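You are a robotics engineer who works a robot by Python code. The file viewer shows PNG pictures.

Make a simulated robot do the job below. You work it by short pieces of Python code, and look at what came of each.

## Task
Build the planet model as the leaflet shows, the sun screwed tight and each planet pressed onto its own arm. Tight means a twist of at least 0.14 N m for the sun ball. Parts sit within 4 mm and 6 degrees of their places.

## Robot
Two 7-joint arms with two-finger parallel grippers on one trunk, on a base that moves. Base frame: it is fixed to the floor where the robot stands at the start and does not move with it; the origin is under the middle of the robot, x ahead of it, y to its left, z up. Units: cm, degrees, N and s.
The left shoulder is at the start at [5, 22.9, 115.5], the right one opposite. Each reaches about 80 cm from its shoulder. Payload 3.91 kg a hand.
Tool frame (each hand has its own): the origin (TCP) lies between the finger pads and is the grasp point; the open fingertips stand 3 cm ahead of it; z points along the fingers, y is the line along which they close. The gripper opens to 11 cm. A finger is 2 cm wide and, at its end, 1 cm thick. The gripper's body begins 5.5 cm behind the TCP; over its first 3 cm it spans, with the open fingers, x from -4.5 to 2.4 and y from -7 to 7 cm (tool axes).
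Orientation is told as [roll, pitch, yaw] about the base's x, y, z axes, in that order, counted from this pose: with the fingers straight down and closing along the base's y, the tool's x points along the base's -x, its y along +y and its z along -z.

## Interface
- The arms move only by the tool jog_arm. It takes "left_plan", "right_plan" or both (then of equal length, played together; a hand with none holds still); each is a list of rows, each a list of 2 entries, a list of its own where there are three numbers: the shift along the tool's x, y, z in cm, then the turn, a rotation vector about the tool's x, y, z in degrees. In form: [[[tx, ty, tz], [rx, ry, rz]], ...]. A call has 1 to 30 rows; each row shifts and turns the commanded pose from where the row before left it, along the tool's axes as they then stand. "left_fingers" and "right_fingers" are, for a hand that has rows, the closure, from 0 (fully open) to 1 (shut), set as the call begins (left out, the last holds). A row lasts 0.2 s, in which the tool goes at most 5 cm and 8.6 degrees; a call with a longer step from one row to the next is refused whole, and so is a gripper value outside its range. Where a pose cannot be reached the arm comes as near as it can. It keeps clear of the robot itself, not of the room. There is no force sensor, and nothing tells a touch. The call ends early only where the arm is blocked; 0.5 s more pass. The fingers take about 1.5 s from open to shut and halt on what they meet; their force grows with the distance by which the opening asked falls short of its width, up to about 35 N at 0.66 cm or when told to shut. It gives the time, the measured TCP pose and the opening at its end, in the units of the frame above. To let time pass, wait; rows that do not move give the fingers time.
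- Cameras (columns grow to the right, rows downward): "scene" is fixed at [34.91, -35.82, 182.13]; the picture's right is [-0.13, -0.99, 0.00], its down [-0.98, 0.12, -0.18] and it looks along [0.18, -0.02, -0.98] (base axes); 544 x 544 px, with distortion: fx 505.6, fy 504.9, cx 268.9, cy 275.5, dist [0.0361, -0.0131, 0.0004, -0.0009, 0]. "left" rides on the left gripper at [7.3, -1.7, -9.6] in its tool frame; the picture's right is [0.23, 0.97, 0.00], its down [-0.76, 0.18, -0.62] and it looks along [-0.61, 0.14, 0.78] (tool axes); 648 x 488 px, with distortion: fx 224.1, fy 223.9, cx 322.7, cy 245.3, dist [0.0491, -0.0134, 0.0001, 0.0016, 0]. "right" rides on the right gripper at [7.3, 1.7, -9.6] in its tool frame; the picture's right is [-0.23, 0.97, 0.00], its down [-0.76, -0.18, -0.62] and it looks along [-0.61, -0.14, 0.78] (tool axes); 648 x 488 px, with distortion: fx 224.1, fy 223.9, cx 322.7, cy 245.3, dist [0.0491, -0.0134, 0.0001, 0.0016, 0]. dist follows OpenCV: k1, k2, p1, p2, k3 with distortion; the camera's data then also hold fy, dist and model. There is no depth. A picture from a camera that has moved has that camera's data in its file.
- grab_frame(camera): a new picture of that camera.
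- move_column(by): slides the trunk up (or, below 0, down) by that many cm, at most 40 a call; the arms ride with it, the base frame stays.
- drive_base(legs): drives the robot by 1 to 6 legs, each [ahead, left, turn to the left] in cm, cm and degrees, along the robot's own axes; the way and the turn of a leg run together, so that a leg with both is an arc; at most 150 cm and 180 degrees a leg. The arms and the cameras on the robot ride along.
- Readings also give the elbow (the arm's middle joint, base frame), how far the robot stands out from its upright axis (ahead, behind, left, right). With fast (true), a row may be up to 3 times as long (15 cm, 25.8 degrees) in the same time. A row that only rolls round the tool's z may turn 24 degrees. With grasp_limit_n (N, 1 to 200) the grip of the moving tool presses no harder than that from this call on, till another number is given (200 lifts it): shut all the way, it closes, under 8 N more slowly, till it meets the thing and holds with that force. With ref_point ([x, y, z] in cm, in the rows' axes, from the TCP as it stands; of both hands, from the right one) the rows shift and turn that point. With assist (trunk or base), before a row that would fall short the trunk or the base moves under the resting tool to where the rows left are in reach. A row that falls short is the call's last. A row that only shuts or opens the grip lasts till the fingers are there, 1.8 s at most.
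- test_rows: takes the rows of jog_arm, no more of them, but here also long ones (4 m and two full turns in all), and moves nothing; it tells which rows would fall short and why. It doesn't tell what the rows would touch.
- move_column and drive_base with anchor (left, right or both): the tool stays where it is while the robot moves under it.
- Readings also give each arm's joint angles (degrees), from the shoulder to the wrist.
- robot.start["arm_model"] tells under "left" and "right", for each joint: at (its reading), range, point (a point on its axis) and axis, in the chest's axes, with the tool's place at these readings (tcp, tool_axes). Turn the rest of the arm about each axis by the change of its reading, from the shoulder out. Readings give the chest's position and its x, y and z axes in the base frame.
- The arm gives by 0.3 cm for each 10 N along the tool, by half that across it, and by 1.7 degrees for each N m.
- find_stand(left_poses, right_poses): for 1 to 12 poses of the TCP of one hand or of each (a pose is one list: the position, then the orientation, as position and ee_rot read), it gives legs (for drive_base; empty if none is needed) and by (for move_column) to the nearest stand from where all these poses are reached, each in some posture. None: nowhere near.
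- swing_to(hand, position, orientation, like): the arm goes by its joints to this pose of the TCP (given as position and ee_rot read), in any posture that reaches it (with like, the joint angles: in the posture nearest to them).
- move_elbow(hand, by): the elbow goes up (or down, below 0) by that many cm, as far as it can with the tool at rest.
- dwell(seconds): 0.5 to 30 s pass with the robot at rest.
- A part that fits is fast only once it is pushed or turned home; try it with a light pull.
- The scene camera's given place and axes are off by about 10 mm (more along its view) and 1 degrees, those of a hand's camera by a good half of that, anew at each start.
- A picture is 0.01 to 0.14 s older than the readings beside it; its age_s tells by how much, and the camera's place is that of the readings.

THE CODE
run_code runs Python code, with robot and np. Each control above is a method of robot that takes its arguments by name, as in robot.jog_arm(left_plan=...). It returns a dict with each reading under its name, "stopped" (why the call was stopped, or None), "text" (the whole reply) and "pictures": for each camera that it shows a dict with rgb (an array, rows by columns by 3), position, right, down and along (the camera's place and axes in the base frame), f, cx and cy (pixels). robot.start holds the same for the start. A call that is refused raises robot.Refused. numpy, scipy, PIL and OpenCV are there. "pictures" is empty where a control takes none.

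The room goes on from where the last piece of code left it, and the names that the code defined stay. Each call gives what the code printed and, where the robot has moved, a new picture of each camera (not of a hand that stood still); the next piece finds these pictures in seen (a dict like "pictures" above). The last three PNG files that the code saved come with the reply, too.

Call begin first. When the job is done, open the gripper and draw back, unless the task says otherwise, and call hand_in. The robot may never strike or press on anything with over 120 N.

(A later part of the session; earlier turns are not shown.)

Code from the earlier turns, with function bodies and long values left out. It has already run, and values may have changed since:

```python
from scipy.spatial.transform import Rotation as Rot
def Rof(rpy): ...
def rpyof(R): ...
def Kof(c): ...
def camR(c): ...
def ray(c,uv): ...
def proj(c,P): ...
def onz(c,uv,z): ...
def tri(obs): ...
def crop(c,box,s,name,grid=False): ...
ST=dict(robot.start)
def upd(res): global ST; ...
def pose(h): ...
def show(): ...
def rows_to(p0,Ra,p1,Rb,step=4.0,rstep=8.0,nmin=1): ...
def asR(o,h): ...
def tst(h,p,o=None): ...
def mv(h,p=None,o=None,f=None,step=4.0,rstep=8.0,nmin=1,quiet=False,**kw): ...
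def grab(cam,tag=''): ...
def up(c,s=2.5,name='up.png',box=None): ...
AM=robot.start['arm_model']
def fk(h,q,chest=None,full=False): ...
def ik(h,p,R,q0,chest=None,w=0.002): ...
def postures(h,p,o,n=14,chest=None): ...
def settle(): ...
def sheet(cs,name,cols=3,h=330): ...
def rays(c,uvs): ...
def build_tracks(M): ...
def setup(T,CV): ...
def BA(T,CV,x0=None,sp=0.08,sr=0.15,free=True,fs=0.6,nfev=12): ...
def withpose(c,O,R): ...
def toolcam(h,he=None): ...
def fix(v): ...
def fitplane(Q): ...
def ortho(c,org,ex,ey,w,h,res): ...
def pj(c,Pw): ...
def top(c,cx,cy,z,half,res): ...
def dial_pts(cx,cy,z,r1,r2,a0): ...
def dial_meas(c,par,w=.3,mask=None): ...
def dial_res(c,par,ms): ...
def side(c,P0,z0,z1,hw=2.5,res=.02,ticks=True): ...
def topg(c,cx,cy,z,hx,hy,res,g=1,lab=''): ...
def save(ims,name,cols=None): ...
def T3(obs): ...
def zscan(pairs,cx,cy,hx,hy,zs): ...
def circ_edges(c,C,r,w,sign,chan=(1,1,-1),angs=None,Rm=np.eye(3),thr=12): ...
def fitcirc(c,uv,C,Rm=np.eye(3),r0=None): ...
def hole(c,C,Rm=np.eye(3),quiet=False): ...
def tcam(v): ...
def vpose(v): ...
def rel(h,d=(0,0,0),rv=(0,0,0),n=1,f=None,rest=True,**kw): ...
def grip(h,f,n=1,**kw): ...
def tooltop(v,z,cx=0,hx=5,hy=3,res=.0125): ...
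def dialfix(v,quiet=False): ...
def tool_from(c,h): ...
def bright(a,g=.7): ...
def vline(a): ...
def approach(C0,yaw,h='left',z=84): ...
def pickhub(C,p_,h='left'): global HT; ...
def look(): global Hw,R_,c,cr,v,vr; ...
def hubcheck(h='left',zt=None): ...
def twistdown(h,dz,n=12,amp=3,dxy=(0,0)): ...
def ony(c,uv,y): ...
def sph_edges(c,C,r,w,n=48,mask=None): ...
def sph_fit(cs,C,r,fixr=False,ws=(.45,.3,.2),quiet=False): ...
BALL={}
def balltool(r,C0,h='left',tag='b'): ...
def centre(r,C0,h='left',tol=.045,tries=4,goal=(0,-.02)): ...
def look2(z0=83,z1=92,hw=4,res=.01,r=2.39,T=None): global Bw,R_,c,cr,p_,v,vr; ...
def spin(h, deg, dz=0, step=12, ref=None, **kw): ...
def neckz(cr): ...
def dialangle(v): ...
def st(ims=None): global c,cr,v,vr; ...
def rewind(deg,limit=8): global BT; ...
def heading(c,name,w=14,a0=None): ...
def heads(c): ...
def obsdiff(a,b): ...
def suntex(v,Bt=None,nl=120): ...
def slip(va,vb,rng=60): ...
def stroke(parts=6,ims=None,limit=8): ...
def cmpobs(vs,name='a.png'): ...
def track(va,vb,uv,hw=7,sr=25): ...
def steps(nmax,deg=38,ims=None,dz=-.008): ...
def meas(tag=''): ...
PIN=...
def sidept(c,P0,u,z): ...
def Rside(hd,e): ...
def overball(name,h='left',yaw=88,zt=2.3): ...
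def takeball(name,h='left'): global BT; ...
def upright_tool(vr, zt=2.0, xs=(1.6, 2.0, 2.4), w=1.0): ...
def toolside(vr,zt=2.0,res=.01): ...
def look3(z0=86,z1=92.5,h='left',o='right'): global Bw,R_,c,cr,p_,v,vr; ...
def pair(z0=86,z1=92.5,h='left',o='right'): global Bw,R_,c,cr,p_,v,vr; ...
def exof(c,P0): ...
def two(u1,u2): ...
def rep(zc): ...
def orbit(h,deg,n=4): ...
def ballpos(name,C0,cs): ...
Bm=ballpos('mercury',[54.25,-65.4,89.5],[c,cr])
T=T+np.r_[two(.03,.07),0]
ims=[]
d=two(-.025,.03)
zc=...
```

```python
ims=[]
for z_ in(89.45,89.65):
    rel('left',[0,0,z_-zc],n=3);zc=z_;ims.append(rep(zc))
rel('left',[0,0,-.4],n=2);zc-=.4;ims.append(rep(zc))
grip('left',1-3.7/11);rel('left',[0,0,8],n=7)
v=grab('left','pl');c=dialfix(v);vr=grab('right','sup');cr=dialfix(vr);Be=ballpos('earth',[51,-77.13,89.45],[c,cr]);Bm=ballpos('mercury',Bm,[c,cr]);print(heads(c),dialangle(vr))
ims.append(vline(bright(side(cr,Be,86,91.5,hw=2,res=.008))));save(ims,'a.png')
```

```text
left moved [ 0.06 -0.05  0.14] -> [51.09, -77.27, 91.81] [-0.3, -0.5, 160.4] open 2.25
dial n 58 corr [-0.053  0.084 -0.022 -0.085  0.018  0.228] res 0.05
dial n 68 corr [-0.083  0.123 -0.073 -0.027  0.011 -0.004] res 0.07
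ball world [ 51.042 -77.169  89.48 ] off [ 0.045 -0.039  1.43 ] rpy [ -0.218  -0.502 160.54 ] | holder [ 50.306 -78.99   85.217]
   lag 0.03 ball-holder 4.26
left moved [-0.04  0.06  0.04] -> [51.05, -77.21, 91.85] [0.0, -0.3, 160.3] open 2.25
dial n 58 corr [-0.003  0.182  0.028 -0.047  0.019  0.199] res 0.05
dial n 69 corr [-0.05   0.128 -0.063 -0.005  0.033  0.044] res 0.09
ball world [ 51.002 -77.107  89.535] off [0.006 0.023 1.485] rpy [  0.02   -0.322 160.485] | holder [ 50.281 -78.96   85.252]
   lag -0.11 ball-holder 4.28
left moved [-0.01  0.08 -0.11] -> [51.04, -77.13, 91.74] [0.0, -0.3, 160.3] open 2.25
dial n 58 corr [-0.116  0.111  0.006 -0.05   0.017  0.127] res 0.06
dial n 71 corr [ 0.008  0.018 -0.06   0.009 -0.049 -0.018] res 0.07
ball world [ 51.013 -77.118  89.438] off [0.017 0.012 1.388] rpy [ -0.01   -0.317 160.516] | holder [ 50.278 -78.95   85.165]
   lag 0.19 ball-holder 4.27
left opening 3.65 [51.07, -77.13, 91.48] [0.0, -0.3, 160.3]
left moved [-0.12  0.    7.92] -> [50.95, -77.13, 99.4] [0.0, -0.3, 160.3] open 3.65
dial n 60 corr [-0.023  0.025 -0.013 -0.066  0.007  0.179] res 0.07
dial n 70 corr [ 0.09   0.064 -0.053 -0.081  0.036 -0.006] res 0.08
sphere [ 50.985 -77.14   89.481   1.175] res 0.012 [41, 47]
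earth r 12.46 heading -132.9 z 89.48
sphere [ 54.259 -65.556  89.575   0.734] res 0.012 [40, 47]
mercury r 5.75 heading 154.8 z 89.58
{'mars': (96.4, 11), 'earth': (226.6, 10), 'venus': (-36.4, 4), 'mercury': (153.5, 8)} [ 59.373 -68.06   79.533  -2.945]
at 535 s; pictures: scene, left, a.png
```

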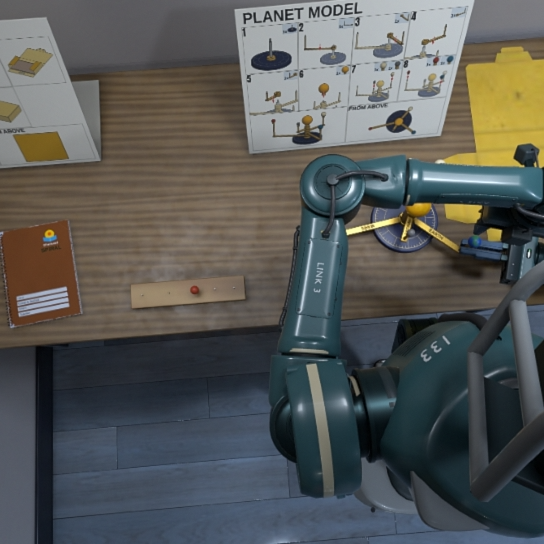

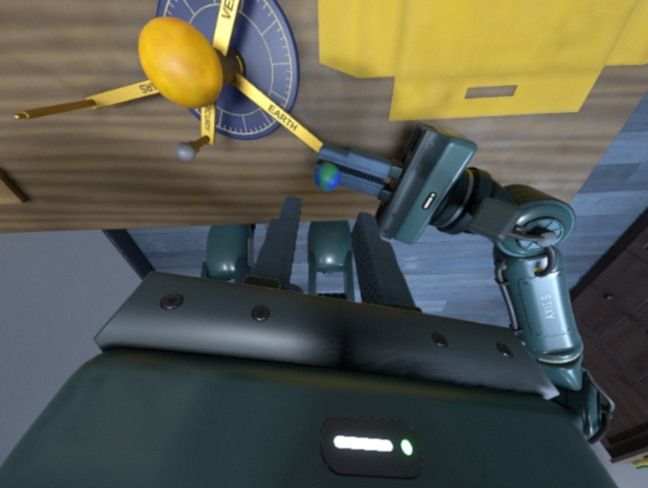

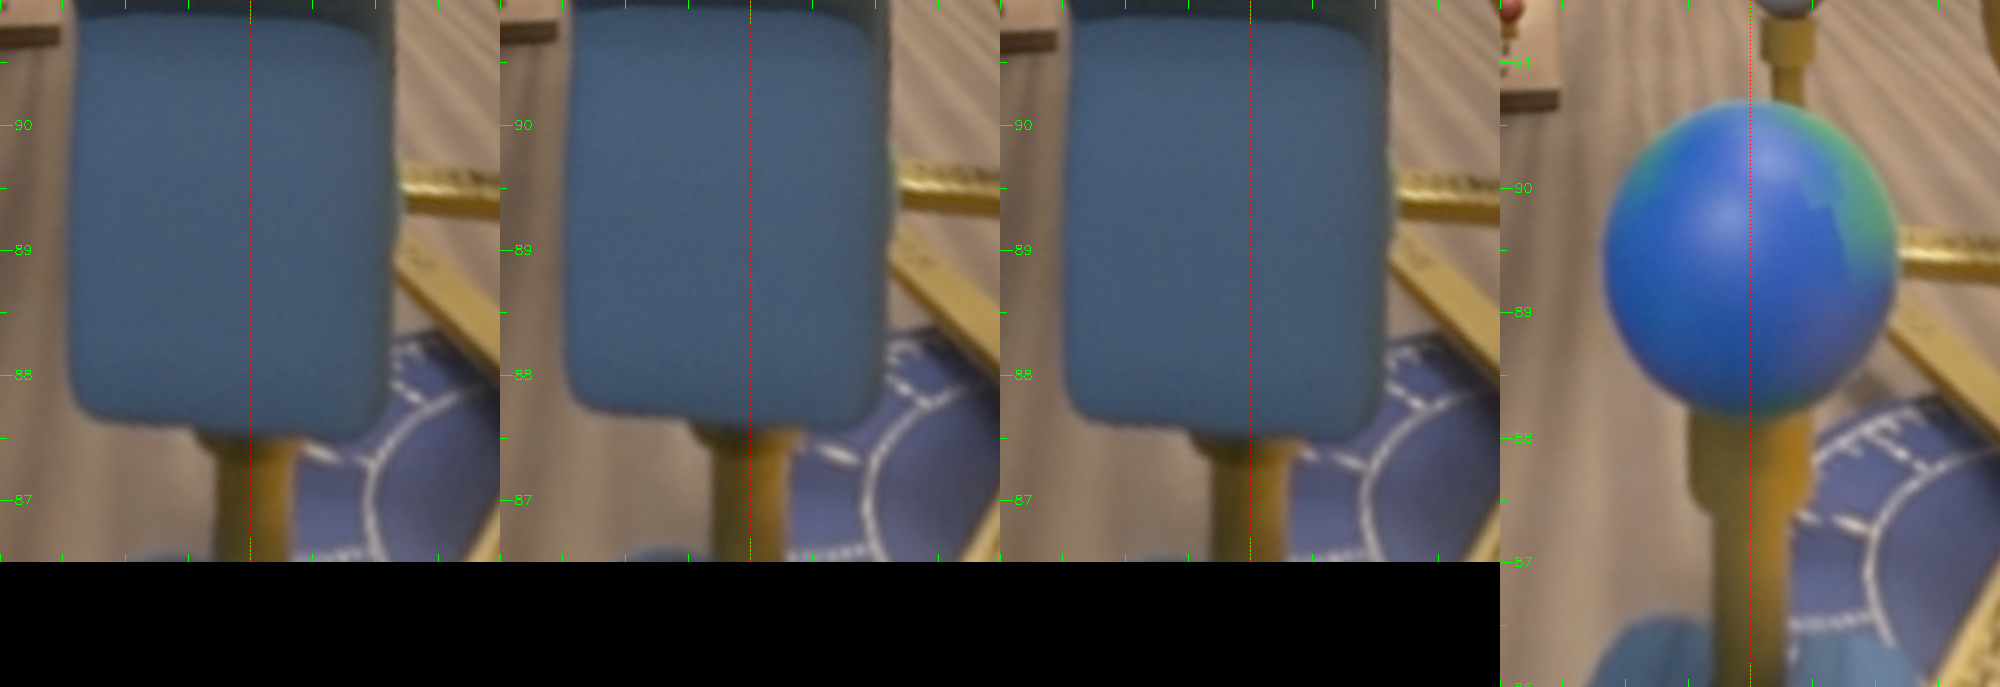

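```python
show()
grip('right',0.78)
print(pose('right'))
rel('right',-pose('right')[1][:,2]*8,n=6)
show()
```

```text
left [50.95, -77.13, 99.4] [0.0, -0.3, 160.3] open 3.65 q [90.4, -11.0, -85.1, 91.3, -89.2, 94.9, 83.0] elb [55.71, -47.32, 116.01]
right [50.2, -78.97, 85.23] [-0.3, 80.1, -110.6] open 0.53 q [-28.6, 46.2, -5.9, 118.7, -57.3, 44.8, -94.9] elb [16.8, -107.6, 95.78]
t 534.8 robot [20.51, -62.12, -0.0] chest [20.42, -62.48, 115.52]
right opening 2.42 [50.22, -78.91, 85.32] [-1.0, 80.3, -111.0]
(array([ 50.22, -78.91,  85.32]), array([[ 0.06 ,  0.94 ,  0.337],
       [ 0.157, -0.342,  0.926],
       [ 0.986, -0.003, -0.168]]))
right moved [-2.59 -7.3   1.3 ] -> [47.63, -86.21, 86.62] [-1.2, 80.4, -111.2] open 2.42
left [51.0, -77.02, 99.41] [0.0, -0.3, 160.3] open 3.65 q [90.4, -11.0, -85.1, 91.3, -89.2, 94.9, 83.0] elb [55.71, -47.32, 116.01]
right [47.63, -86.21, 86.62] [-1.2, 80.4, -111.2] open 2.42 q [-42.5, 47.8, 12.2, 116.8, -47.2, 56.5, -101.7] elb [12.99, -108.6, 98.86]
t 537.9 robot [20.51, -62.12, -0.0] chest [20.41, -62.49, 115.52]
at 538 s; pictures: scene, right
```

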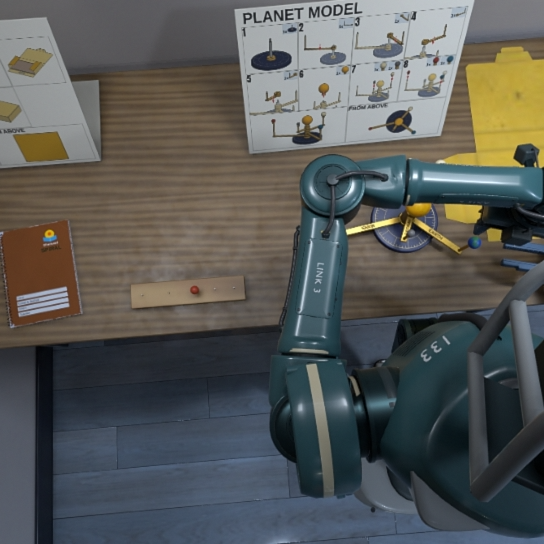

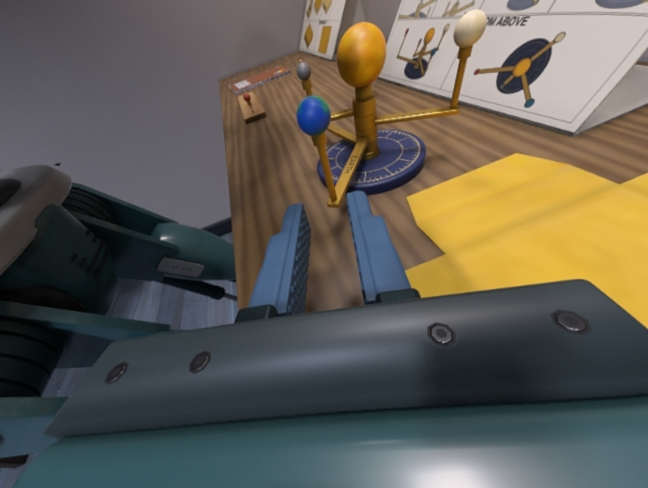

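```python
rel('right',np.array([0,0,17.]),n=8)
rel('left',np.array([0,0,5.]),n=4)
show()
```

```text
right moved [-0.09 -0.01 17.08] -> [47.54, -86.22, 103.7] [-1.3, 80.3, -111.3] open 2.42
left moved [-0.08 -0.01  5.13] -> [50.92, -77.03, 104.54] [0.0, -0.3, 160.3] open 3.65
left [50.92, -77.03, 104.54] [0.0, -0.3, 160.3] open 3.65 q [97.9, -11.1, -81.6, 89.6, -82.0, 97.0, 82.4] elb [55.38, -47.67, 119.54]
right [47.54, -86.22, 103.7] [-1.2, 80.3, -111.1] open 2.42 q [-48.6, 50.2, 44.9, 137.9, -44.1, 58.1, -69.8] elb [12.01, -110.01, 101.67]
t 542.1 robot [20.51, -62.12, -0.0] chest [20.55, -62.41, 115.34]
at 542 s; pictures: scene, right, left
```

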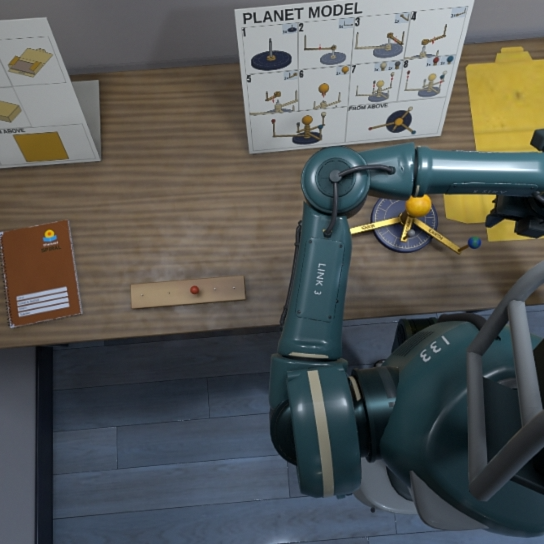

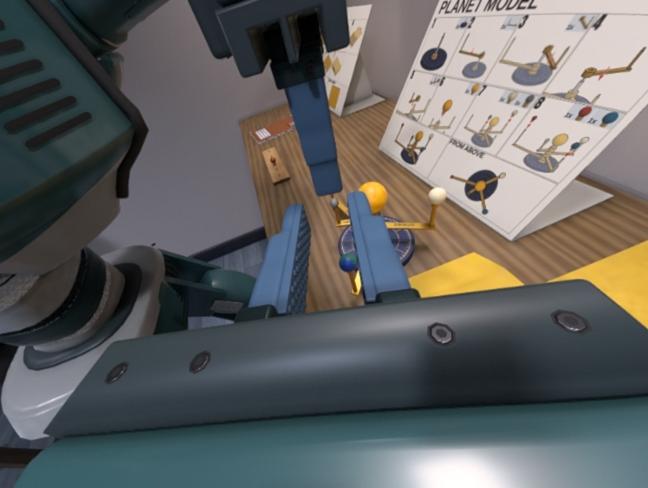

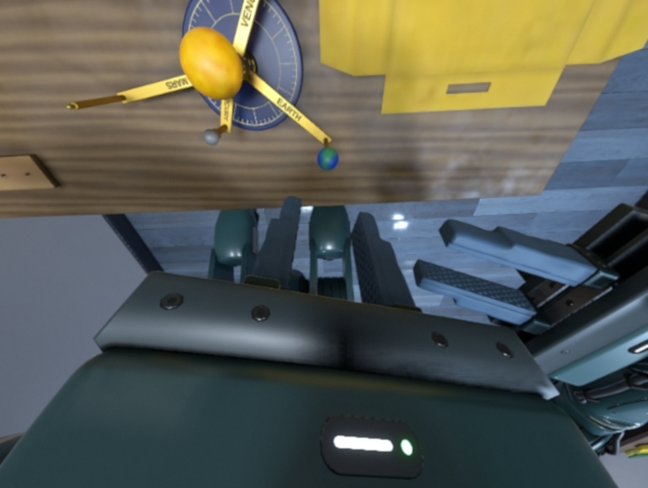

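```python
print(tst('left',[48,-45,106],[0,0,90]))
mv('left',[48,-45,106],[0,0,90])
show()
print(PIN,BALL)
print({k:v_ for k,v_ in ST.items() if 'chest' in k or 'robot' in k or 'base' in k})
```

```text
every row is in reach
left at [ 48.11 -45.04 105.98] [-0.2, 0.3, 89.8] err [ 0.11 -0.04 -0.02] rot err 0.41 open 3.65
left [48.11, -45.04, 105.98] [-0.2, 0.3, 89.8] open 3.65 q [94.9, 53.3, -70.7, 139.4, -70.3, 102.2, -1.2] elb [45.77, -15.88, 117.78]
right [47.56, -86.27, 103.75] [-1.1, 80.3, -111.2] open 2.42 q [-48.6, 50.1, 44.6, 137.7, -44.2, 58.1, -70.0] elb [12.42, -110.05, 102.19]
t 544.3 robot [20.51, -62.12, -0.0] chest [20.43, -62.4, 115.47]
{'mars': array([ 57.769, -52.368,  88.248]), 'earth': array([ 50.583, -76.933,  87.928]), 'venus': array([ 66.166, -73.964,  88.417]), 'mercury': array([ 54.396, -65.155,  88.67 ])} {'venus': array([ 49.808, -30.495,  81.072,   1.13 ]), 'mercury': array([ 49.971, -26.453,  80.703,   0.734]), 'mars': array([ 50.174, -22.49 ,  80.842,   0.878]), 'sun': array([ 50.449, -17.022,  82.659,   2.379]), 'earth': array([ 50.727, -11.508,  81.092,   1.175])}
{'robot x, y, heading': [20.51, -62.12, -0.0], 'chest position': [20.43, -62.4, 115.47], 'chest axes': [[1.0, -0.0037, -0.0001], [0.0037, 1.0, 0.0003], [0.0001, -0.0003, 1.0]]}
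at 544 s; pictures: scene, left
```

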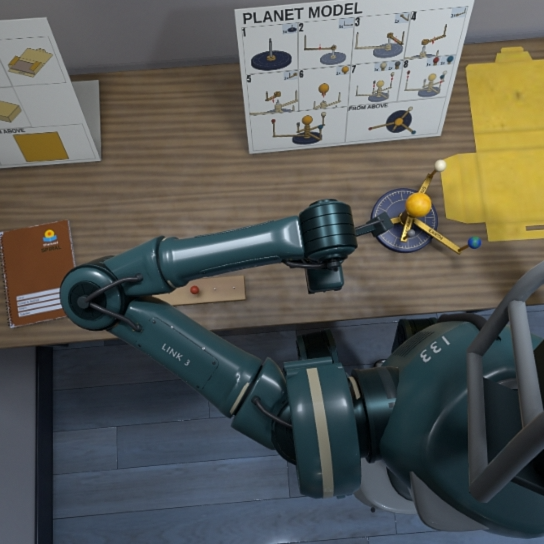

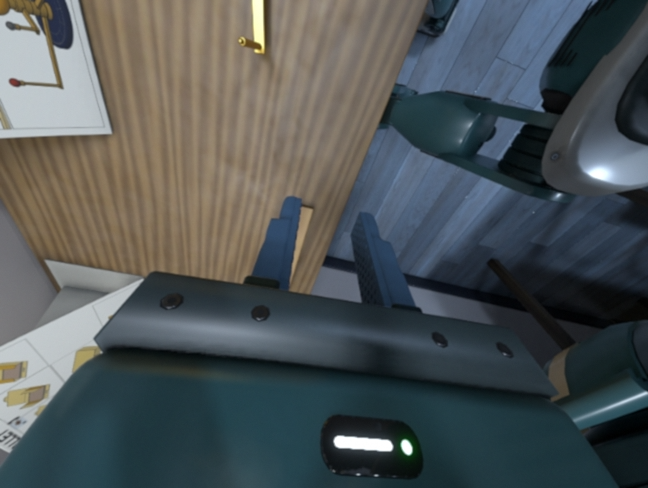

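```python
ch=(np.array([20.45,-37.3,115.5]),np.eye(3))
for yw in (-92,88):
    print('rack',yw);postures('right',[50.17,-22.49,83.1],[0,0,yw],chest=ch,n=20)
for yw in (6,-30,-60,-174):
    print('pin',yw);postures('right',[57.8,-52.4,92],[0,0,yw],chest=ch,n=20)
for hd in (-84,-70):
    print('hold',hd);R_h=Rside(hd,12);postures('left',np.array([57.8,-52.4,84.5])-2*R_h[:,2],R_h,chest=ch,n=20)
print(AM['right']['range'],AM['left']['range'])
print('now');postures('right',[50,-84,108],[0,0,-40],n=20)
print(tst('right',[50,-84,108],[0,0,-40]))
```

```text
rack -92
[  75.  -12. -102.   87. -104.   81.   14.] err 0.01 margin 11 elbow [ 54. -52. 107.]
[  76.  -12. -103.   87.   77.  -79. -166.] err 0.01 margin 6 elbow [ 54. -52. 108.]
rack 88
[  79.  -13. -105.   87. -101.   77. -166.] err 0.01 margin 6 elbow [ 55. -51. 109.]
[ 72. -11. -99.  87.  72. -84.  13.] err 0.01 margin 12 elbow [ 54. -52. 106.]
pin 6
[  92.   45. -102.  121.  -94.   81. -110.] err 0.00 margin 23 elbow [ 49. -81. 116.]
[ 90.  45. -99. 121.  85. -82.  70.] err 0.00 margin 23 elbow [ 49. -81. 115.]
pin -30
[ 90.  45. -99. 121.  85. -82. 106.] err 0.00 margin 23 elbow [ 49. -81. 115.]
[-63. 145.  49. 121.  99. -58. 105.] err 0.01 margin 2 elbow [ 49. -77. 126.]
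[-62. 145.  48. 121. -81.  58. -75.] err 0.01 margin 2 elbow [ 49. -77. 127.]
[  92.   45. -101.  121.  -94.   81.  -74.] err 0.00 margin 23 elbow [ 49. -81. 116.]
pin -60
[ 89.  45. -98. 121.  85. -83. 136.] err 0.00 margin 23 elbow [ 49. -81. 115.]
[-62. 145.  49. 121.  99. -58. 135.] err 0.01 margin 2 elbow [ 49. -77. 127.]
[-62. 145.  48. 121. -81.  58. -45.] err 0.01 margin 2 elbow [ 49. -77. 127.]
[  92.   45. -101.  121.  -94.   81.  -44.] err 0.00 margin 23 elbow [ 49. -81. 116.]
pin -174
[  92.   45. -101.  121.  -94.   81.   70.] err 0.00 margin 23 elbow [ 49. -81. 116.]
[-62. 145.  48. 121. -81.  58.  69.] err 0.01 margin 2 elbow [ 49. -77. 127.]
[  90.   45.  -99.  121.   85.  -82. -110.] err 0.00 margin 23 elbow [ 49. -81. 115.]
hold -84
[ 36.  22. -74.  96. -80.  18. -62.] err 0.00 margin 45 elbow [43. -5. 92.]
[ 21.  15. -55.  96.  84. -35. 120.] err 0.00 margin 38 elbow [37. -8. 88.]
hold -70
[ 47.  23. -95. 103. -36. -15. -95.] err 0.00 margin 41 elbow [47. -4. 96.]
[  10.   12.  -51.  103. -126.   28.  -39.] err 0.01 margin 35 elbow [ 32. -10.  86.]
[  55.   22. -103.  103.  133.   20.  103.] err 0.01 margin 31 elbow [49. -5. 98.]
[  3.   4. -41. 103.  56. -37. 130.] err 0.00 margin 27 elbow [ 28. -13.  85.]
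[[-66.0, 170.0], [-23.0, 147.0], [-147.0, 147.0], [2.0, 144.0], [-164.0, 164.0], [-115.0, 115.0], [-172.0, 172.0]] [[-66.0, 170.0], [-23.0, 147.0], [-147.0, 147.0], [2.0, 144.0], [-164.0, 164.0], [-115.0, 115.0], [-172.0, 172.0]]
now
[120.  62. -96. 135. 115. -95. 113.] err 0.01 margin 9 elbow [  39. -112.  123.]
[-25. 127.  45. 135. -56.  77. -78.] err 0.00 margin 9 elbow [  35. -109.  133.]
[121.  62. -96. 135. -65.  95. -68.] err 0.01 margin 9 elbow [  39. -112.  124.]
[-26. 126.  47. 135. 123. -78. 103.] err 0.00 margin 9 elbow [  35. -110.  132.]
every row is in reach
at 544 s; pictures: scene
```

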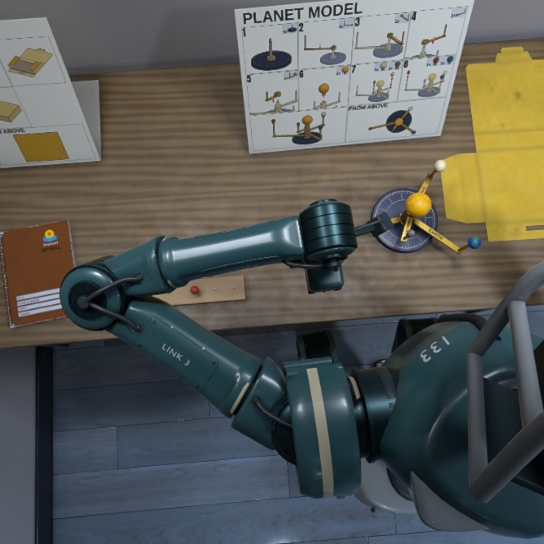

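```python
print(tst('right',[47.5,-88,112],pose('right')[1]))
mv('right',[47.5,-88,112],pose('right')[1])
out=postures('right',[55,-80,108],[0,0,-45],n=20)
q=[o for o in out if o[0][0]>60 and o[0][4]<0][0][0]
try:
    res=upd(robot.swing_to(hand='right',position=[55,-80,108],orientation=[0,0,-45],like=[float(x) for x in q]));print(res['stopped'])
except robot.Refused as e: print('refused',e)
show()
```

```text
every row is in reach
right at [ 47.5  -87.99 112.05] [-1.3, 80.1, -111.4] err [0.   0.01 0.05] rot err 0.2 open 2.42
[119.  50. -99. 124. 113. -91. 117.] err 0.00 margin 20 elbow [  44. -108.  126.]
[-39. 135.  56. 124. 122. -77. 110.] err 0.01 margin 12 elbow [  41. -106.  133.]
[-38. 136.  54. 124. -57.  76. -71.] err 0.00 margin 11 elbow [  41. -106.  133.]
[ 120.   50. -100.  124.  -67.   91.  -63.] err 0.00 margin 20 elbow [  44. -108.  126.]
None
left [48.13, -45.05, 105.99] [-0.2, 0.2, 89.9] open 3.65 q [95.7, 53.2, -71.4, 139.2, -70.0, 102.1, -1.0] elb [45.67, -16.36, 117.76]
right [54.95, -80.02, 108.0] [0.2, 0.1, -45.1] open 2.42 q [117.0, 50.6, -96.4, 124.0, -67.7, 92.5, -62.1] elb [44.22, -107.99, 124.68]
t 551.0 robot [20.51, -62.12, -0.0] chest [20.57, -62.32, 115.39]
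at 551 s; pictures: scene, right
```

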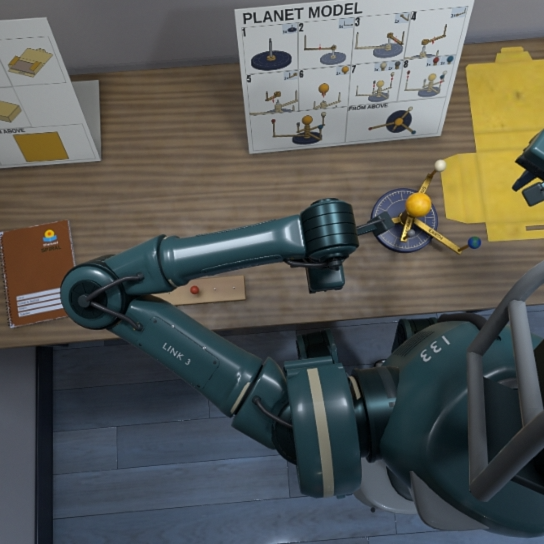

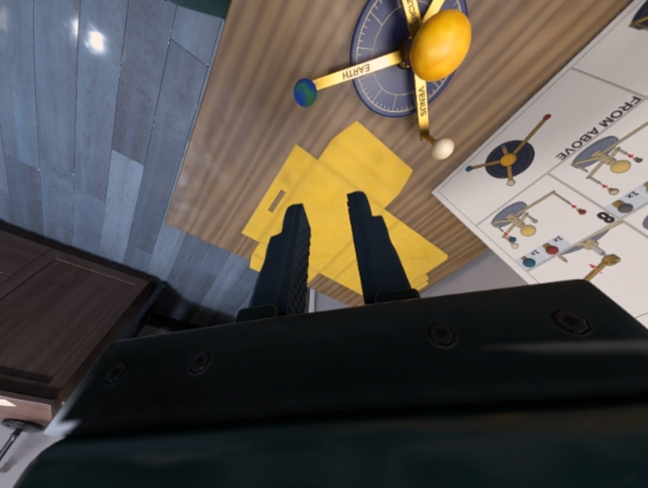

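```python
res=upd(robot.drive_base(legs=[[0,25,0]]));print(res['stopped']);show()
R_h=Rside(-84,12)
out=postures('left',[53,-2,102],R_h,n=20)
print(tst('left',[53,-2,102],R_h))
print(tst('left',[52,2,106],[0,0,90]))
```

```text
None
left [48.02, -20.38, 106.03] [-0.1, 0.2, 90.1] open 3.65 q [95.7, 53.3, -71.3, 139.2, -70.0, 102.1, -1.1] elb [45.7, 8.83, 118.16]
right [55.07, -55.24, 107.89] [0.2, 0.2, -45.0] open 2.42 q [116.9, 50.7, -96.3, 124.0, -67.7, 92.5, -62.2] elb [44.61, -83.37, 124.8]
t 553.9 robot [20.68, -37.79, -0.0] chest [20.65, -37.59, 115.45]
[  45.  100.  -70.  103.   -5.   76. -113.] err 0.00 margin 39 elbow [ 24.  16. 118.]
[ 149.   48.  147.  103.   35.   88. -154.] err 0.00 margin 0 elbow [ 37.   9. 132.]
[-26.  63.  32. 103. -36.  88. -82.] err 0.00 margin 27 elbow [ 21.  13. 103.]
[ -23.  125.  -32.  102. -152.  -83.   34.] err 0.00 margin 12 elbow [ 34.  11. 130.]
[ 169.   65.  147.  103.   16.   79. -135.] err 0.03 margin 0 elbow [ 30.  14. 127.]
[-18.  56.  32. 103. 138. -93. 105.] err 0.00 margin 22 elbow [22. 12. 99.]
every row is in reach
every row is in reach
at 554 s; pictures: scene, right, left
```

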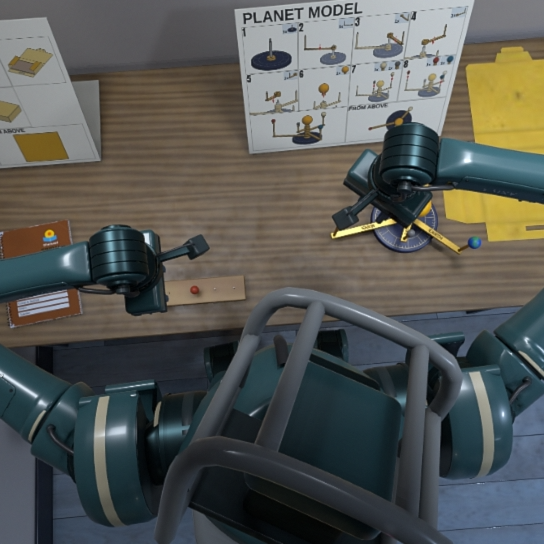

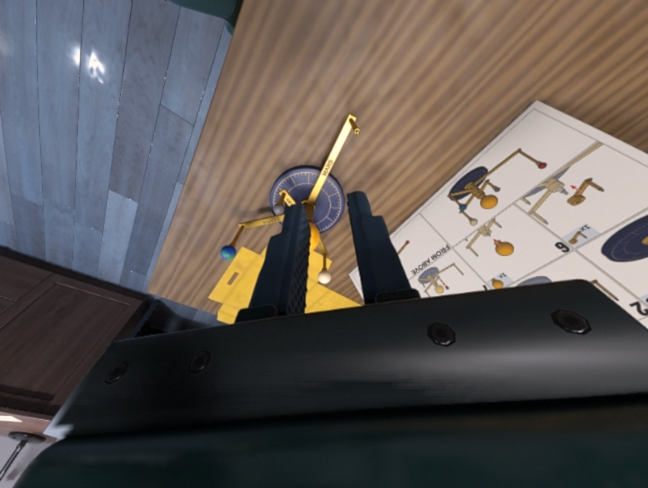

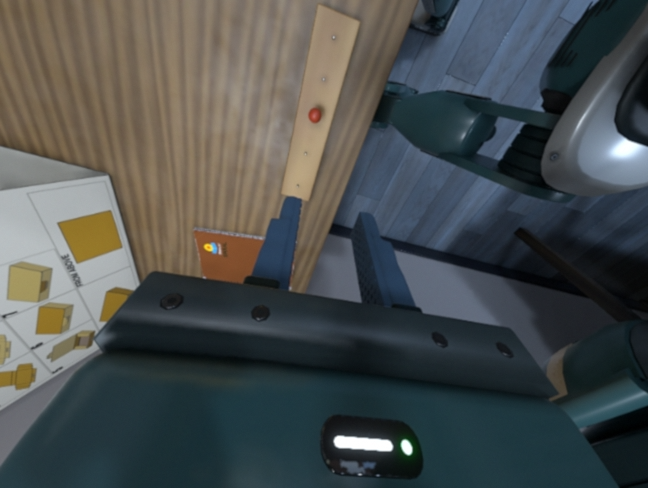

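```python
mv('left',[52,4,106],[0,0,90])
t=tst('right',[50.17,-22.5,98],[0,0,-92]);print(t);assert 'every' in t
mv('right',[52,-35,104],[0,0,-92])
mv('right',[50.17,-22.5,98],[0,0,-92])
show()
v,BT=overball('mars','right',yaw=-92)
show()
```

```text
left at [ 52.08   4.2  106.15] [-0.1, -0.1, 90.0] err [0.08 0.2  0.15] rot err 0.14 open 3.65
every row is in reach
right at [ 51.71 -34.72 103.88] [-0.1, -0.1, -92.0] err [-0.29  0.28 -0.12] rot err 0.14 open 2.42
right at [ 50.38 -22.8   97.87] [0.0, -0.2, -91.8] err [ 0.21 -0.3  -0.13] rot err 0.28 open 2.42
left [52.19, 3.92, 106.2] [-0.1, -0.2, 89.9] open 3.65 q [85.8, 92.6, -66.2, 120.2, -79.7, 106.7, -60.6] elb [26.47, 16.58, 116.25]
right [50.38, -22.8, 97.87] [0.0, -0.2, -91.8] open 2.42 q [110.6, -13.6, -103.3, 92.2, -69.6, 72.2, 11.8] elb [53.38, -51.28, 125.65]
t 559.0 robot [20.68, -37.76, -0.0] chest [20.61, -37.61, 115.51]
every row is in reach
right at [ 50.37 -22.59  92.02] [-0.1, 0.4, -92.3] err [ 0.196 -0.1    0.02 ] rot err 0.51 open 3.32
sphere [ 50.182 -22.552  80.965   0.878] res 0.005 [48]
at rack height [ 50.172 -22.591  80.842]
right at [ 50.21 -22.4   85.83] [0.0, -0.2, -91.7] err [0.036 0.09  0.188] rot err 0.36 open 3.32
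sphere [ 50.189 -22.512  80.838   0.878] res 0.007 [40]
at rack height [ 50.191 -22.508  80.842] tcp [ 50.124 -22.42   85.888] [  0.078  -0.135 -91.792]
right moved [-0.1  -0.12 -2.9 ] -> [50.09, -22.51, 82.97] [0.1, -0.1, -91.7] open 3.32
ball in tool [0.075 0.031 2.224]
left [52.16, 4.02, 106.12] [-0.1, -0.1, 90.0] open 3.65 q [85.7, 92.6, -65.7, 120.1, -79.6, 107.0, -60.6] elb [26.14, 16.29, 116.13]
right [50.09, -22.51, 82.97] [0.1, -0.1, -91.7] open 3.32 q [90.0, -17.5, -114.6, 86.5, -88.5, 65.6, 15.4] elb [54.48, -49.07, 114.57]
t 563.9 robot [20.68, -37.76, -0.0] chest [20.56, -37.55, 115.29]
at 564 s; pictures: scene, right, left, a.png
```

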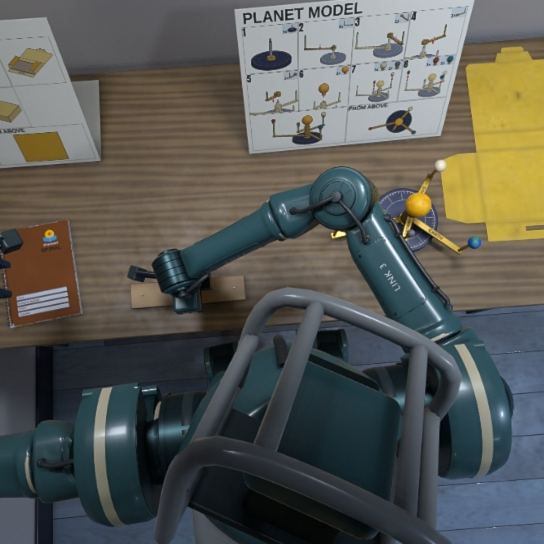

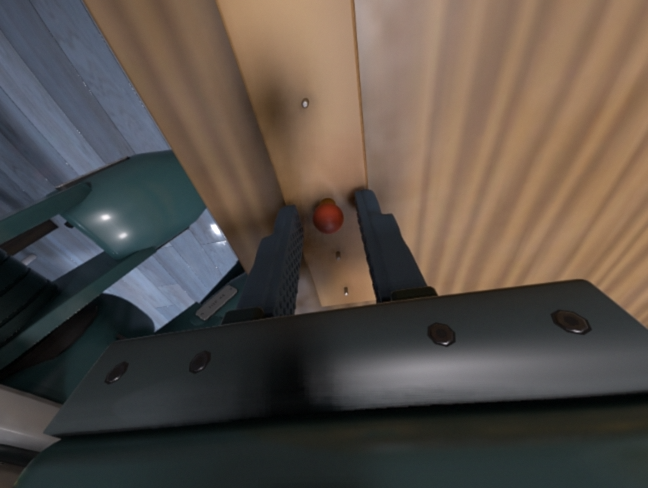

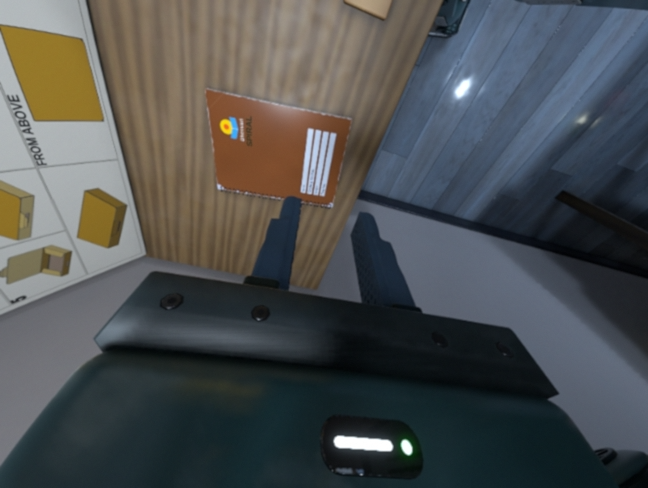

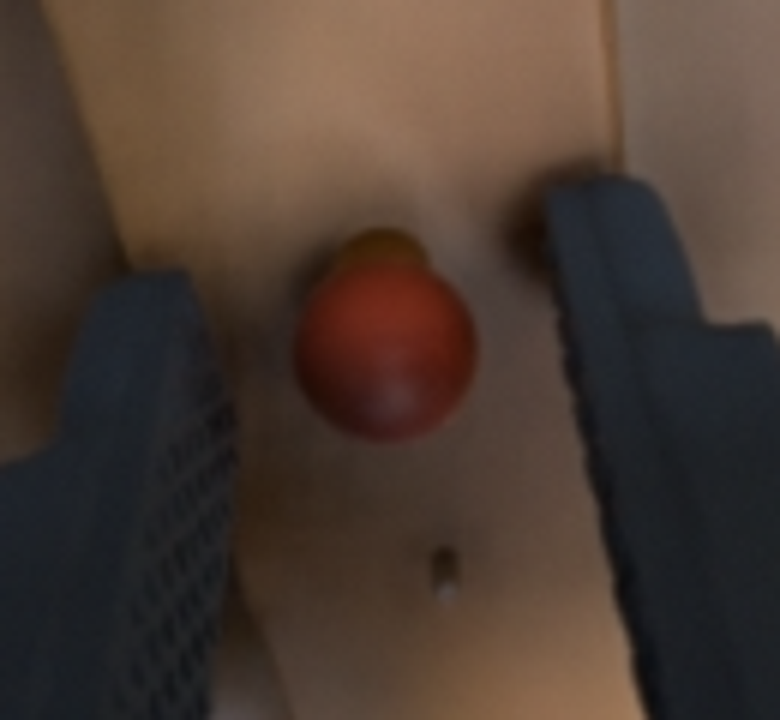

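```python
BT0=BT.copy()
takeball('mars','right')
print(BT0,BT);show()
```

```text
right opening 1.66 [50.11, -22.52, 82.99] [0.1, -0.1, -91.7]
ball in tool [0.064 0.02  2.267]
right moved [-0.01  0.07  2.42] -> [50.1, -22.45, 85.41] [0.1, -0.1, -91.7] open 1.66
ball in tool [ 0.028 -0.008  2.28 ]
[0.075 0.031 2.224] [ 0.028 -0.008  2.28 ]
left [52.16, 4.01, 106.12] [-0.1, -0.1, 90.0] open 3.65 q [85.7, 92.5, -65.7, 120.1, -79.6, 107.0, -60.6] elb [26.14, 16.29, 116.13]
right [50.1, -22.45, 85.41] [0.1, -0.1, -91.7] open 1.66 q [92.5, -16.7, -111.9, 88.2, -86.7, 67.6, 15.5] elb [54.72, -49.95, 115.67]
t 568.2 robot [20.68, -37.76, -0.0] chest [20.56, -37.55, 115.29]
at 568 s; pictures: scene, right, b.png
```

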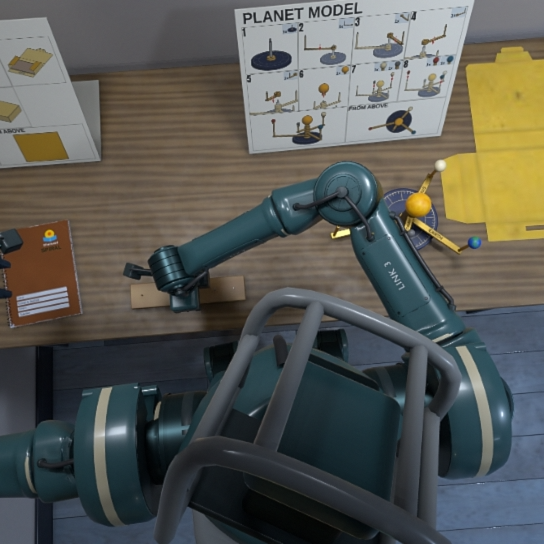

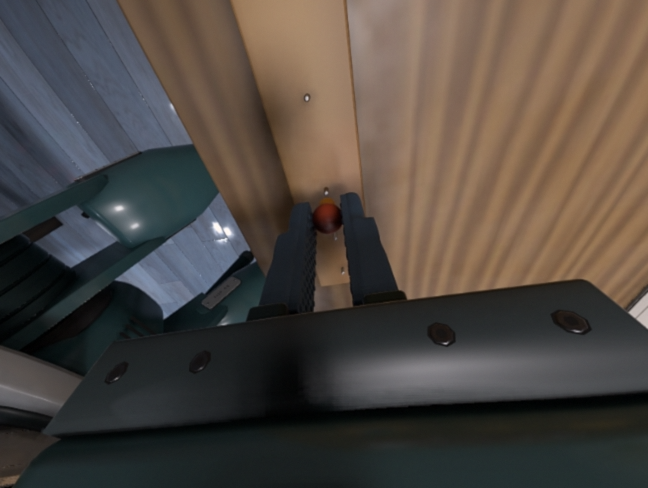

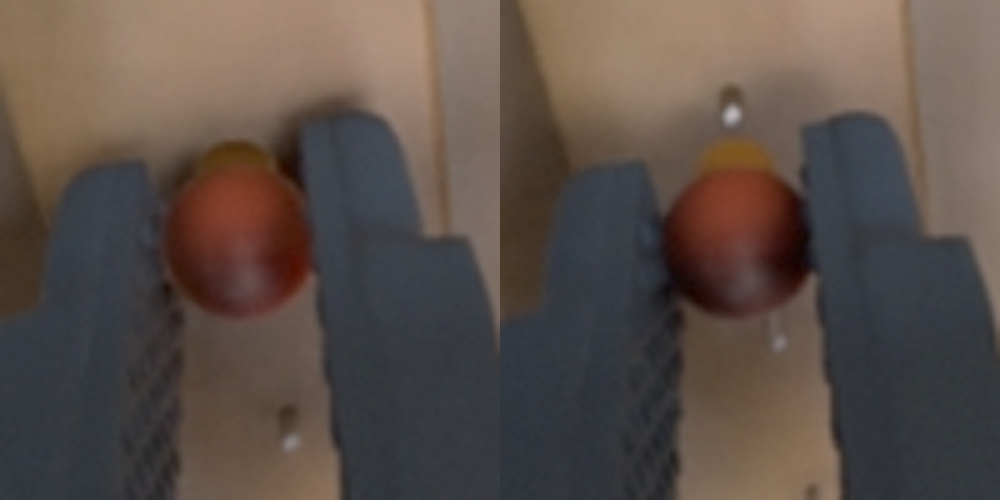

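```python
BT=np.array([.05,0.,2.26])
mv('right',[50.1,-22.5,100],[0,0,-92])
t=tst('right',[57.8,-52.4,100],[0,0,6]);print(t);assert 'every' in t
mv('right',[57.8,-52.4,100],[0,0,6])
mv('right',[57.8,-52.4,96],[0,0,6],step=2);settle()
show()
T=PIN['mars'].copy()
v=grab('right','pl');c=dialfix(v);print(tool_from(c,'right')[0])
save([vline(bright(side(c,T,79,94,hw=3,res=.02)))],'a.png')
```

```text
right at [ 50.35 -22.43 100.01] [0.1, 0.0, -92.4] err [0.25 0.07 0.01] rot err 0.41 open 1.66
every row is in reach
right at [ 57.58 -52.48 100.11] [-0.4, 0.2, 6.2] err [-0.22 -0.08  0.11] rot err 0.49 open 1.66
right at [ 57.85 -52.42  95.96] [0.0, 0.1, 6.1] err [ 0.05 -0.02 -0.04] rot err 0.14 open 1.66
left [52.16, 4.01, 106.12] [-0.1, -0.1, 90.0] open 3.65 q [85.3, 92.8, -66.1, 120.4, -79.9, 106.4, -60.7] elb [26.04, 16.3, 116.23]
right [57.9, -52.42, 95.97] [0.1, 0.0, 6.1] open 1.66 q [94.7, 44.9, -96.6, 121.5, -88.8, 85.3, -109.8] elb [48.78, -81.03, 117.11]
t 574.3 robot [20.68, -37.76, -0.0] chest [20.62, -37.69, 115.56]
dial n 75 corr [-0.038  0.026 -0.039 -0.03  -0.007  0.131] res 0.07
[ 57.76  -52.36   95.953]
at 574 s; pictures: scene, right, a.png
```

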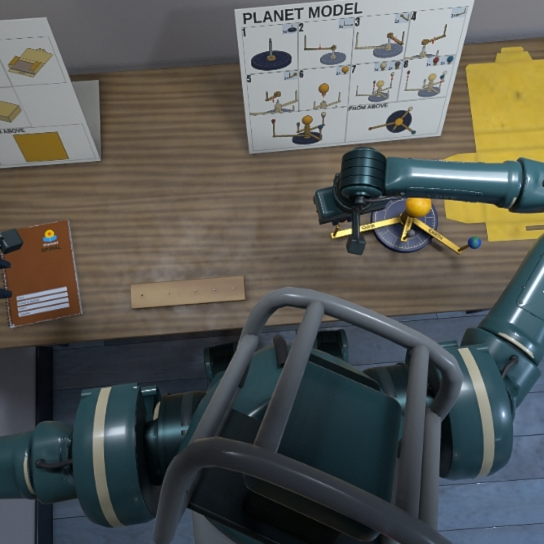

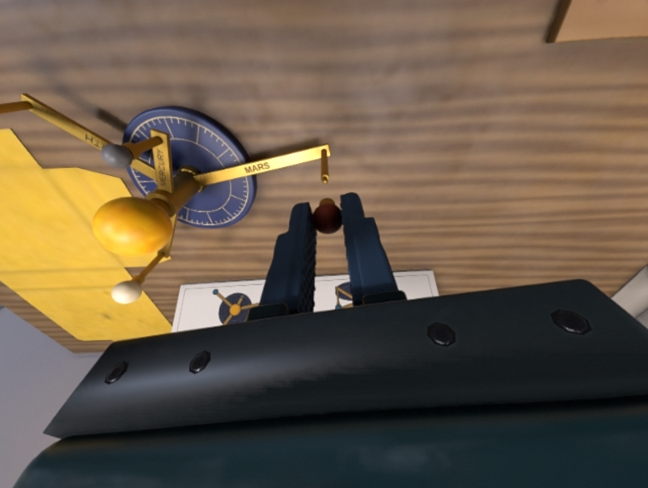

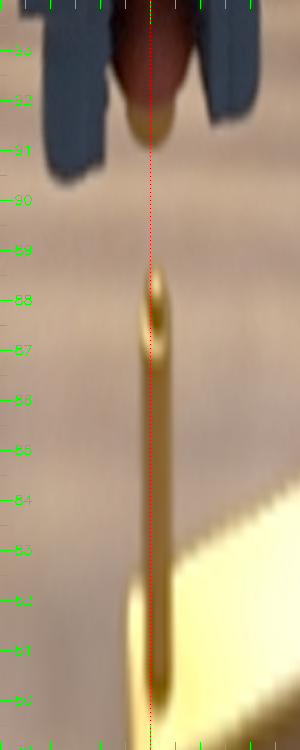

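```python
R_h=Rside(-84,12);G=np.array([57.8,-52.45,84.5])-2*R_h[:,2];print(G)
q=np.array([36,22,-74,96,-80,18,-62.])
for P_ in [G,G-R_h[:,2]*10,G-R_h[:,2]*10+[0,0,6],np.array([55,-30,97.]),np.array([55,-20,103.])]:
    q,e,m=ik('left',P_,R_h,q,w=.02);print(np.round(P_,1),np.round(q),round(e,2),round(m),np.round(fk('left',q,None,True)[2][3]))
try:
    res=upd(robot.swing_to(hand='left',position=[55,-20,103],orientation=[float(x) for x in rpyof(R_h)],like=[float(x) for x in q]));print(res['stopped'])
except robot.Refused as e: print('refused',e)
show()
```

```text
[ 57.596 -50.504  84.916]
[ 57.6 -50.5  84.9] [ 36.  22. -74.  96. -80.  18. -62.] 0.0 45 [43. -5. 92.]
[ 56.6 -40.8  87. ] [ 30.  39. -65. 109. -71.  24. -69.] 0.08 35 [39.  3. 94.]
[ 56.6 -40.8  93. ] [ 38.  42. -68. 117. -77.  23. -54.] 0.14 27 [41.  5. 97.]
[ 55. -30.  97.] [ 27.  62. -50. 126. -56.  32. -69.] 0.14 18 [ 34.  12. 102.]
[ 55. -20. 103.] [ 23.  83. -38. 125. -23.  44. -88.] 0.17 19 [ 29.  16. 112.]
None
left [55.02, -20.11, 103.01] [-0.7, 77.8, 95.1] open 3.65 q [21.3, 83.0, -36.0, 125.3, -23.3, 43.7, -89.0] elb [29.28, 16.06, 111.74]
right [57.9, -52.41, 95.98] [0.1, 0.0, 6.1] open 1.66 q [96.5, 44.7, -98.7, 121.5, -88.2, 83.9, -109.8] elb [49.06, -80.91, 117.78]
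t 577.7 robot [20.68, -37.76, -0.0] chest [20.62, -37.69, 115.61]
at 578 s; pictures: scene, left
```

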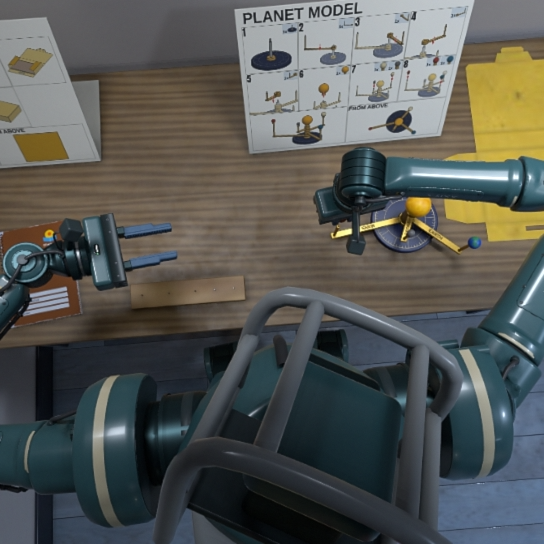

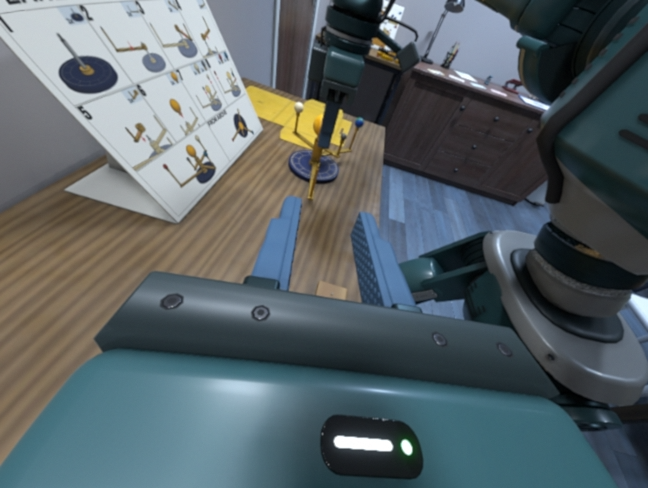

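```python
t=tst('left',[56,-35,94],R_h);print(t);assert 'every' in t
mv('left',[56,-35,94],R_h,f=.75);show()
P_=G-R_h[:,2]*8
t=tst('left',P_,R_h);print(t);assert 'every' in t
if ST['left_elbow'][2]>92 if 'left_elbow' in ST else True:
    mv('left',P_,R_h,step=2.5);settle();show()
vr=grab('left','sup');cr=dialfix(vr);print(tool_from(cr,'left')[0],rpyof(tool_from(cr,'left')[1]))
v=grab('right','pl');c=dialfix(v)
save([vline(bright(side(cr,T,79,95,hw=3,res=.02))),vline(bright(side(c,T,79,95,hw=3,res=.02)))],'a.png')
```

```text
every row is in reach
left at [ 56.24 -34.95  93.82] [-0.1, 78.3, 95.8] err [ 0.24  0.05 -0.18] rot err 0.32 open 2.73
left [56.24, -34.95, 93.82] [-0.1, 78.3, 95.8] open 2.73 q [35.5, 52.7, -63.1, 120.6, -61.2, 25.6, -67.3] elb [38.2, 8.95, 99.58]
right [57.89, -52.4, 96.01] [0.0, 0.0, 6.1] open 1.66 q [96.8, 44.7, -98.5, 121.5, -87.7, 84.2, -109.9] elb [49.06, -80.95, 117.71]
t 579.2 robot [20.68, -37.76, -0.0] chest [20.59, -37.56, 115.4]
every row is in reach
left at [ 56.56 -42.72  86.75] [1.9, 77.8, 98.1] err [-0.218  0.002  0.171] rot err 0.51 open 2.73
left [56.56, -42.74, 86.77] [1.8, 77.7, 98.1] open 2.73 q [35.2, 37.0, -72.2, 108.1, -70.9, 19.3, -66.8] elb [41.2, 2.41, 94.41]
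right [57.9, -52.41, 95.98] [0.1, 0.0, 6.1] open 1.66 q [96.8, 44.7, -98.5, 121.5, -87.8, 84.2, -109.9] elb [49.06, -80.95, 117.71]
t 581.1 robot [20.68, -37.76, -0.0] chest [20.6, -37.58, 115.4]
dial n 44 corr [ 0.007 -0.058  0.104 -0.053  0.055  0.007] res 0.07
[ 56.505 -42.682  86.9  ] [ 2.012 77.632 98.161]
dial n 72 corr [-0.025  0.028 -0.04  -0.027  0.018  0.109] res 0.07
at 581 s; pictures: scene, left, a.png
```

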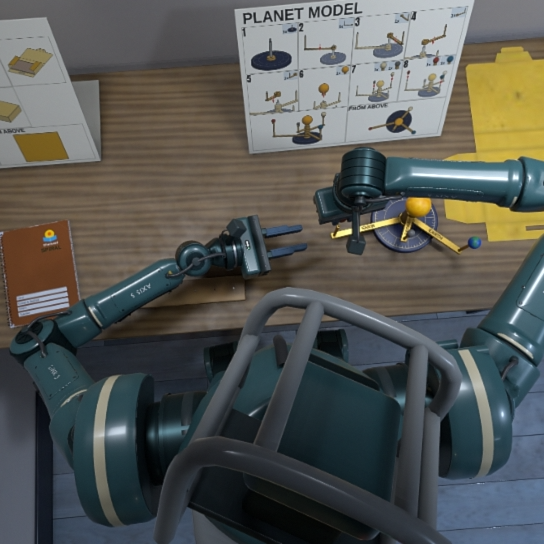

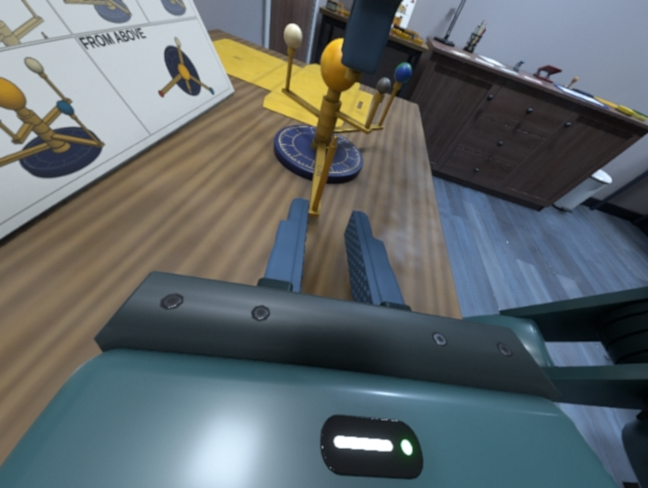

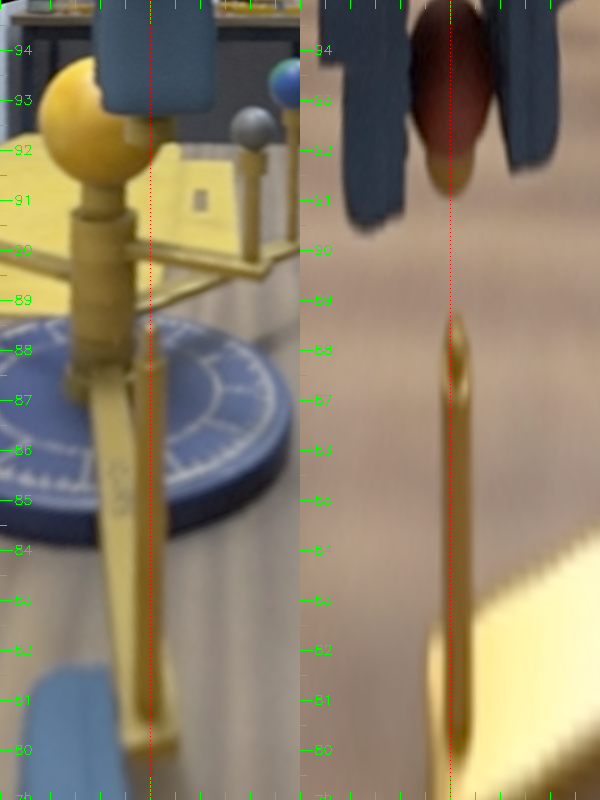

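```python
T[:2]+=two(0,.12);print(T)
G=np.array([T[0],T[1]-.03,84.5])-2*R_h[:,2]
mv('left',G-R_h[:,2]*3,R_h,step=1.5);settle()
p_,R_=pose('left')
rel('left',G-p_,rv=Rot.from_matrix(R_h@R_.T).as_rotvec(degrees=True),n=6)
vr=grab('left','sup');cr=dialfix(vr);print(tool_from(cr,'left')[0],rpyof(tool_from(cr,'left')[1]))
print(upright_tool(vr))
save([toolside(vr)],'a.png');show()
```

```text
[ 57.768 -52.488  88.248]
left at [ 57.39 -47.75  85.71] [-0.6, 77.9, 95.7] err [ 0.133 -0.096  0.17 ] rot err 0.33 open 2.73
left moved [-0.03 -2.64 -0.94] -> [57.4, -50.36, 84.79] [0.0, 78.3, 95.9] open 2.73
dial n 63 corr [-0.073 -0.118  0.026 -0.045  0.039 -0.002] res 0.05
[ 57.273 -50.41   84.766] [ 0.356 78.167 96.24 ]
[-0.28 -0.29 -0.31]
left [57.4, -50.36, 84.79] [0.0, 78.3, 95.9] open 2.73 q [38.1, 23.2, -77.4, 96.7, -76.2, 15.4, -63.6] elb [44.09, -4.19, 92.45]
right [57.9, -52.41, 95.98] [0.1, 0.0, 6.1] open 1.66 q [96.8, 44.7, -98.5, 121.5, -87.8, 84.2, -109.9] elb [49.06, -80.95, 117.71]
t 584.9 robot [20.68, -37.76, -0.0] chest [20.6, -37.58, 115.4]
at 585 s; pictures: scene, left, a.png
```

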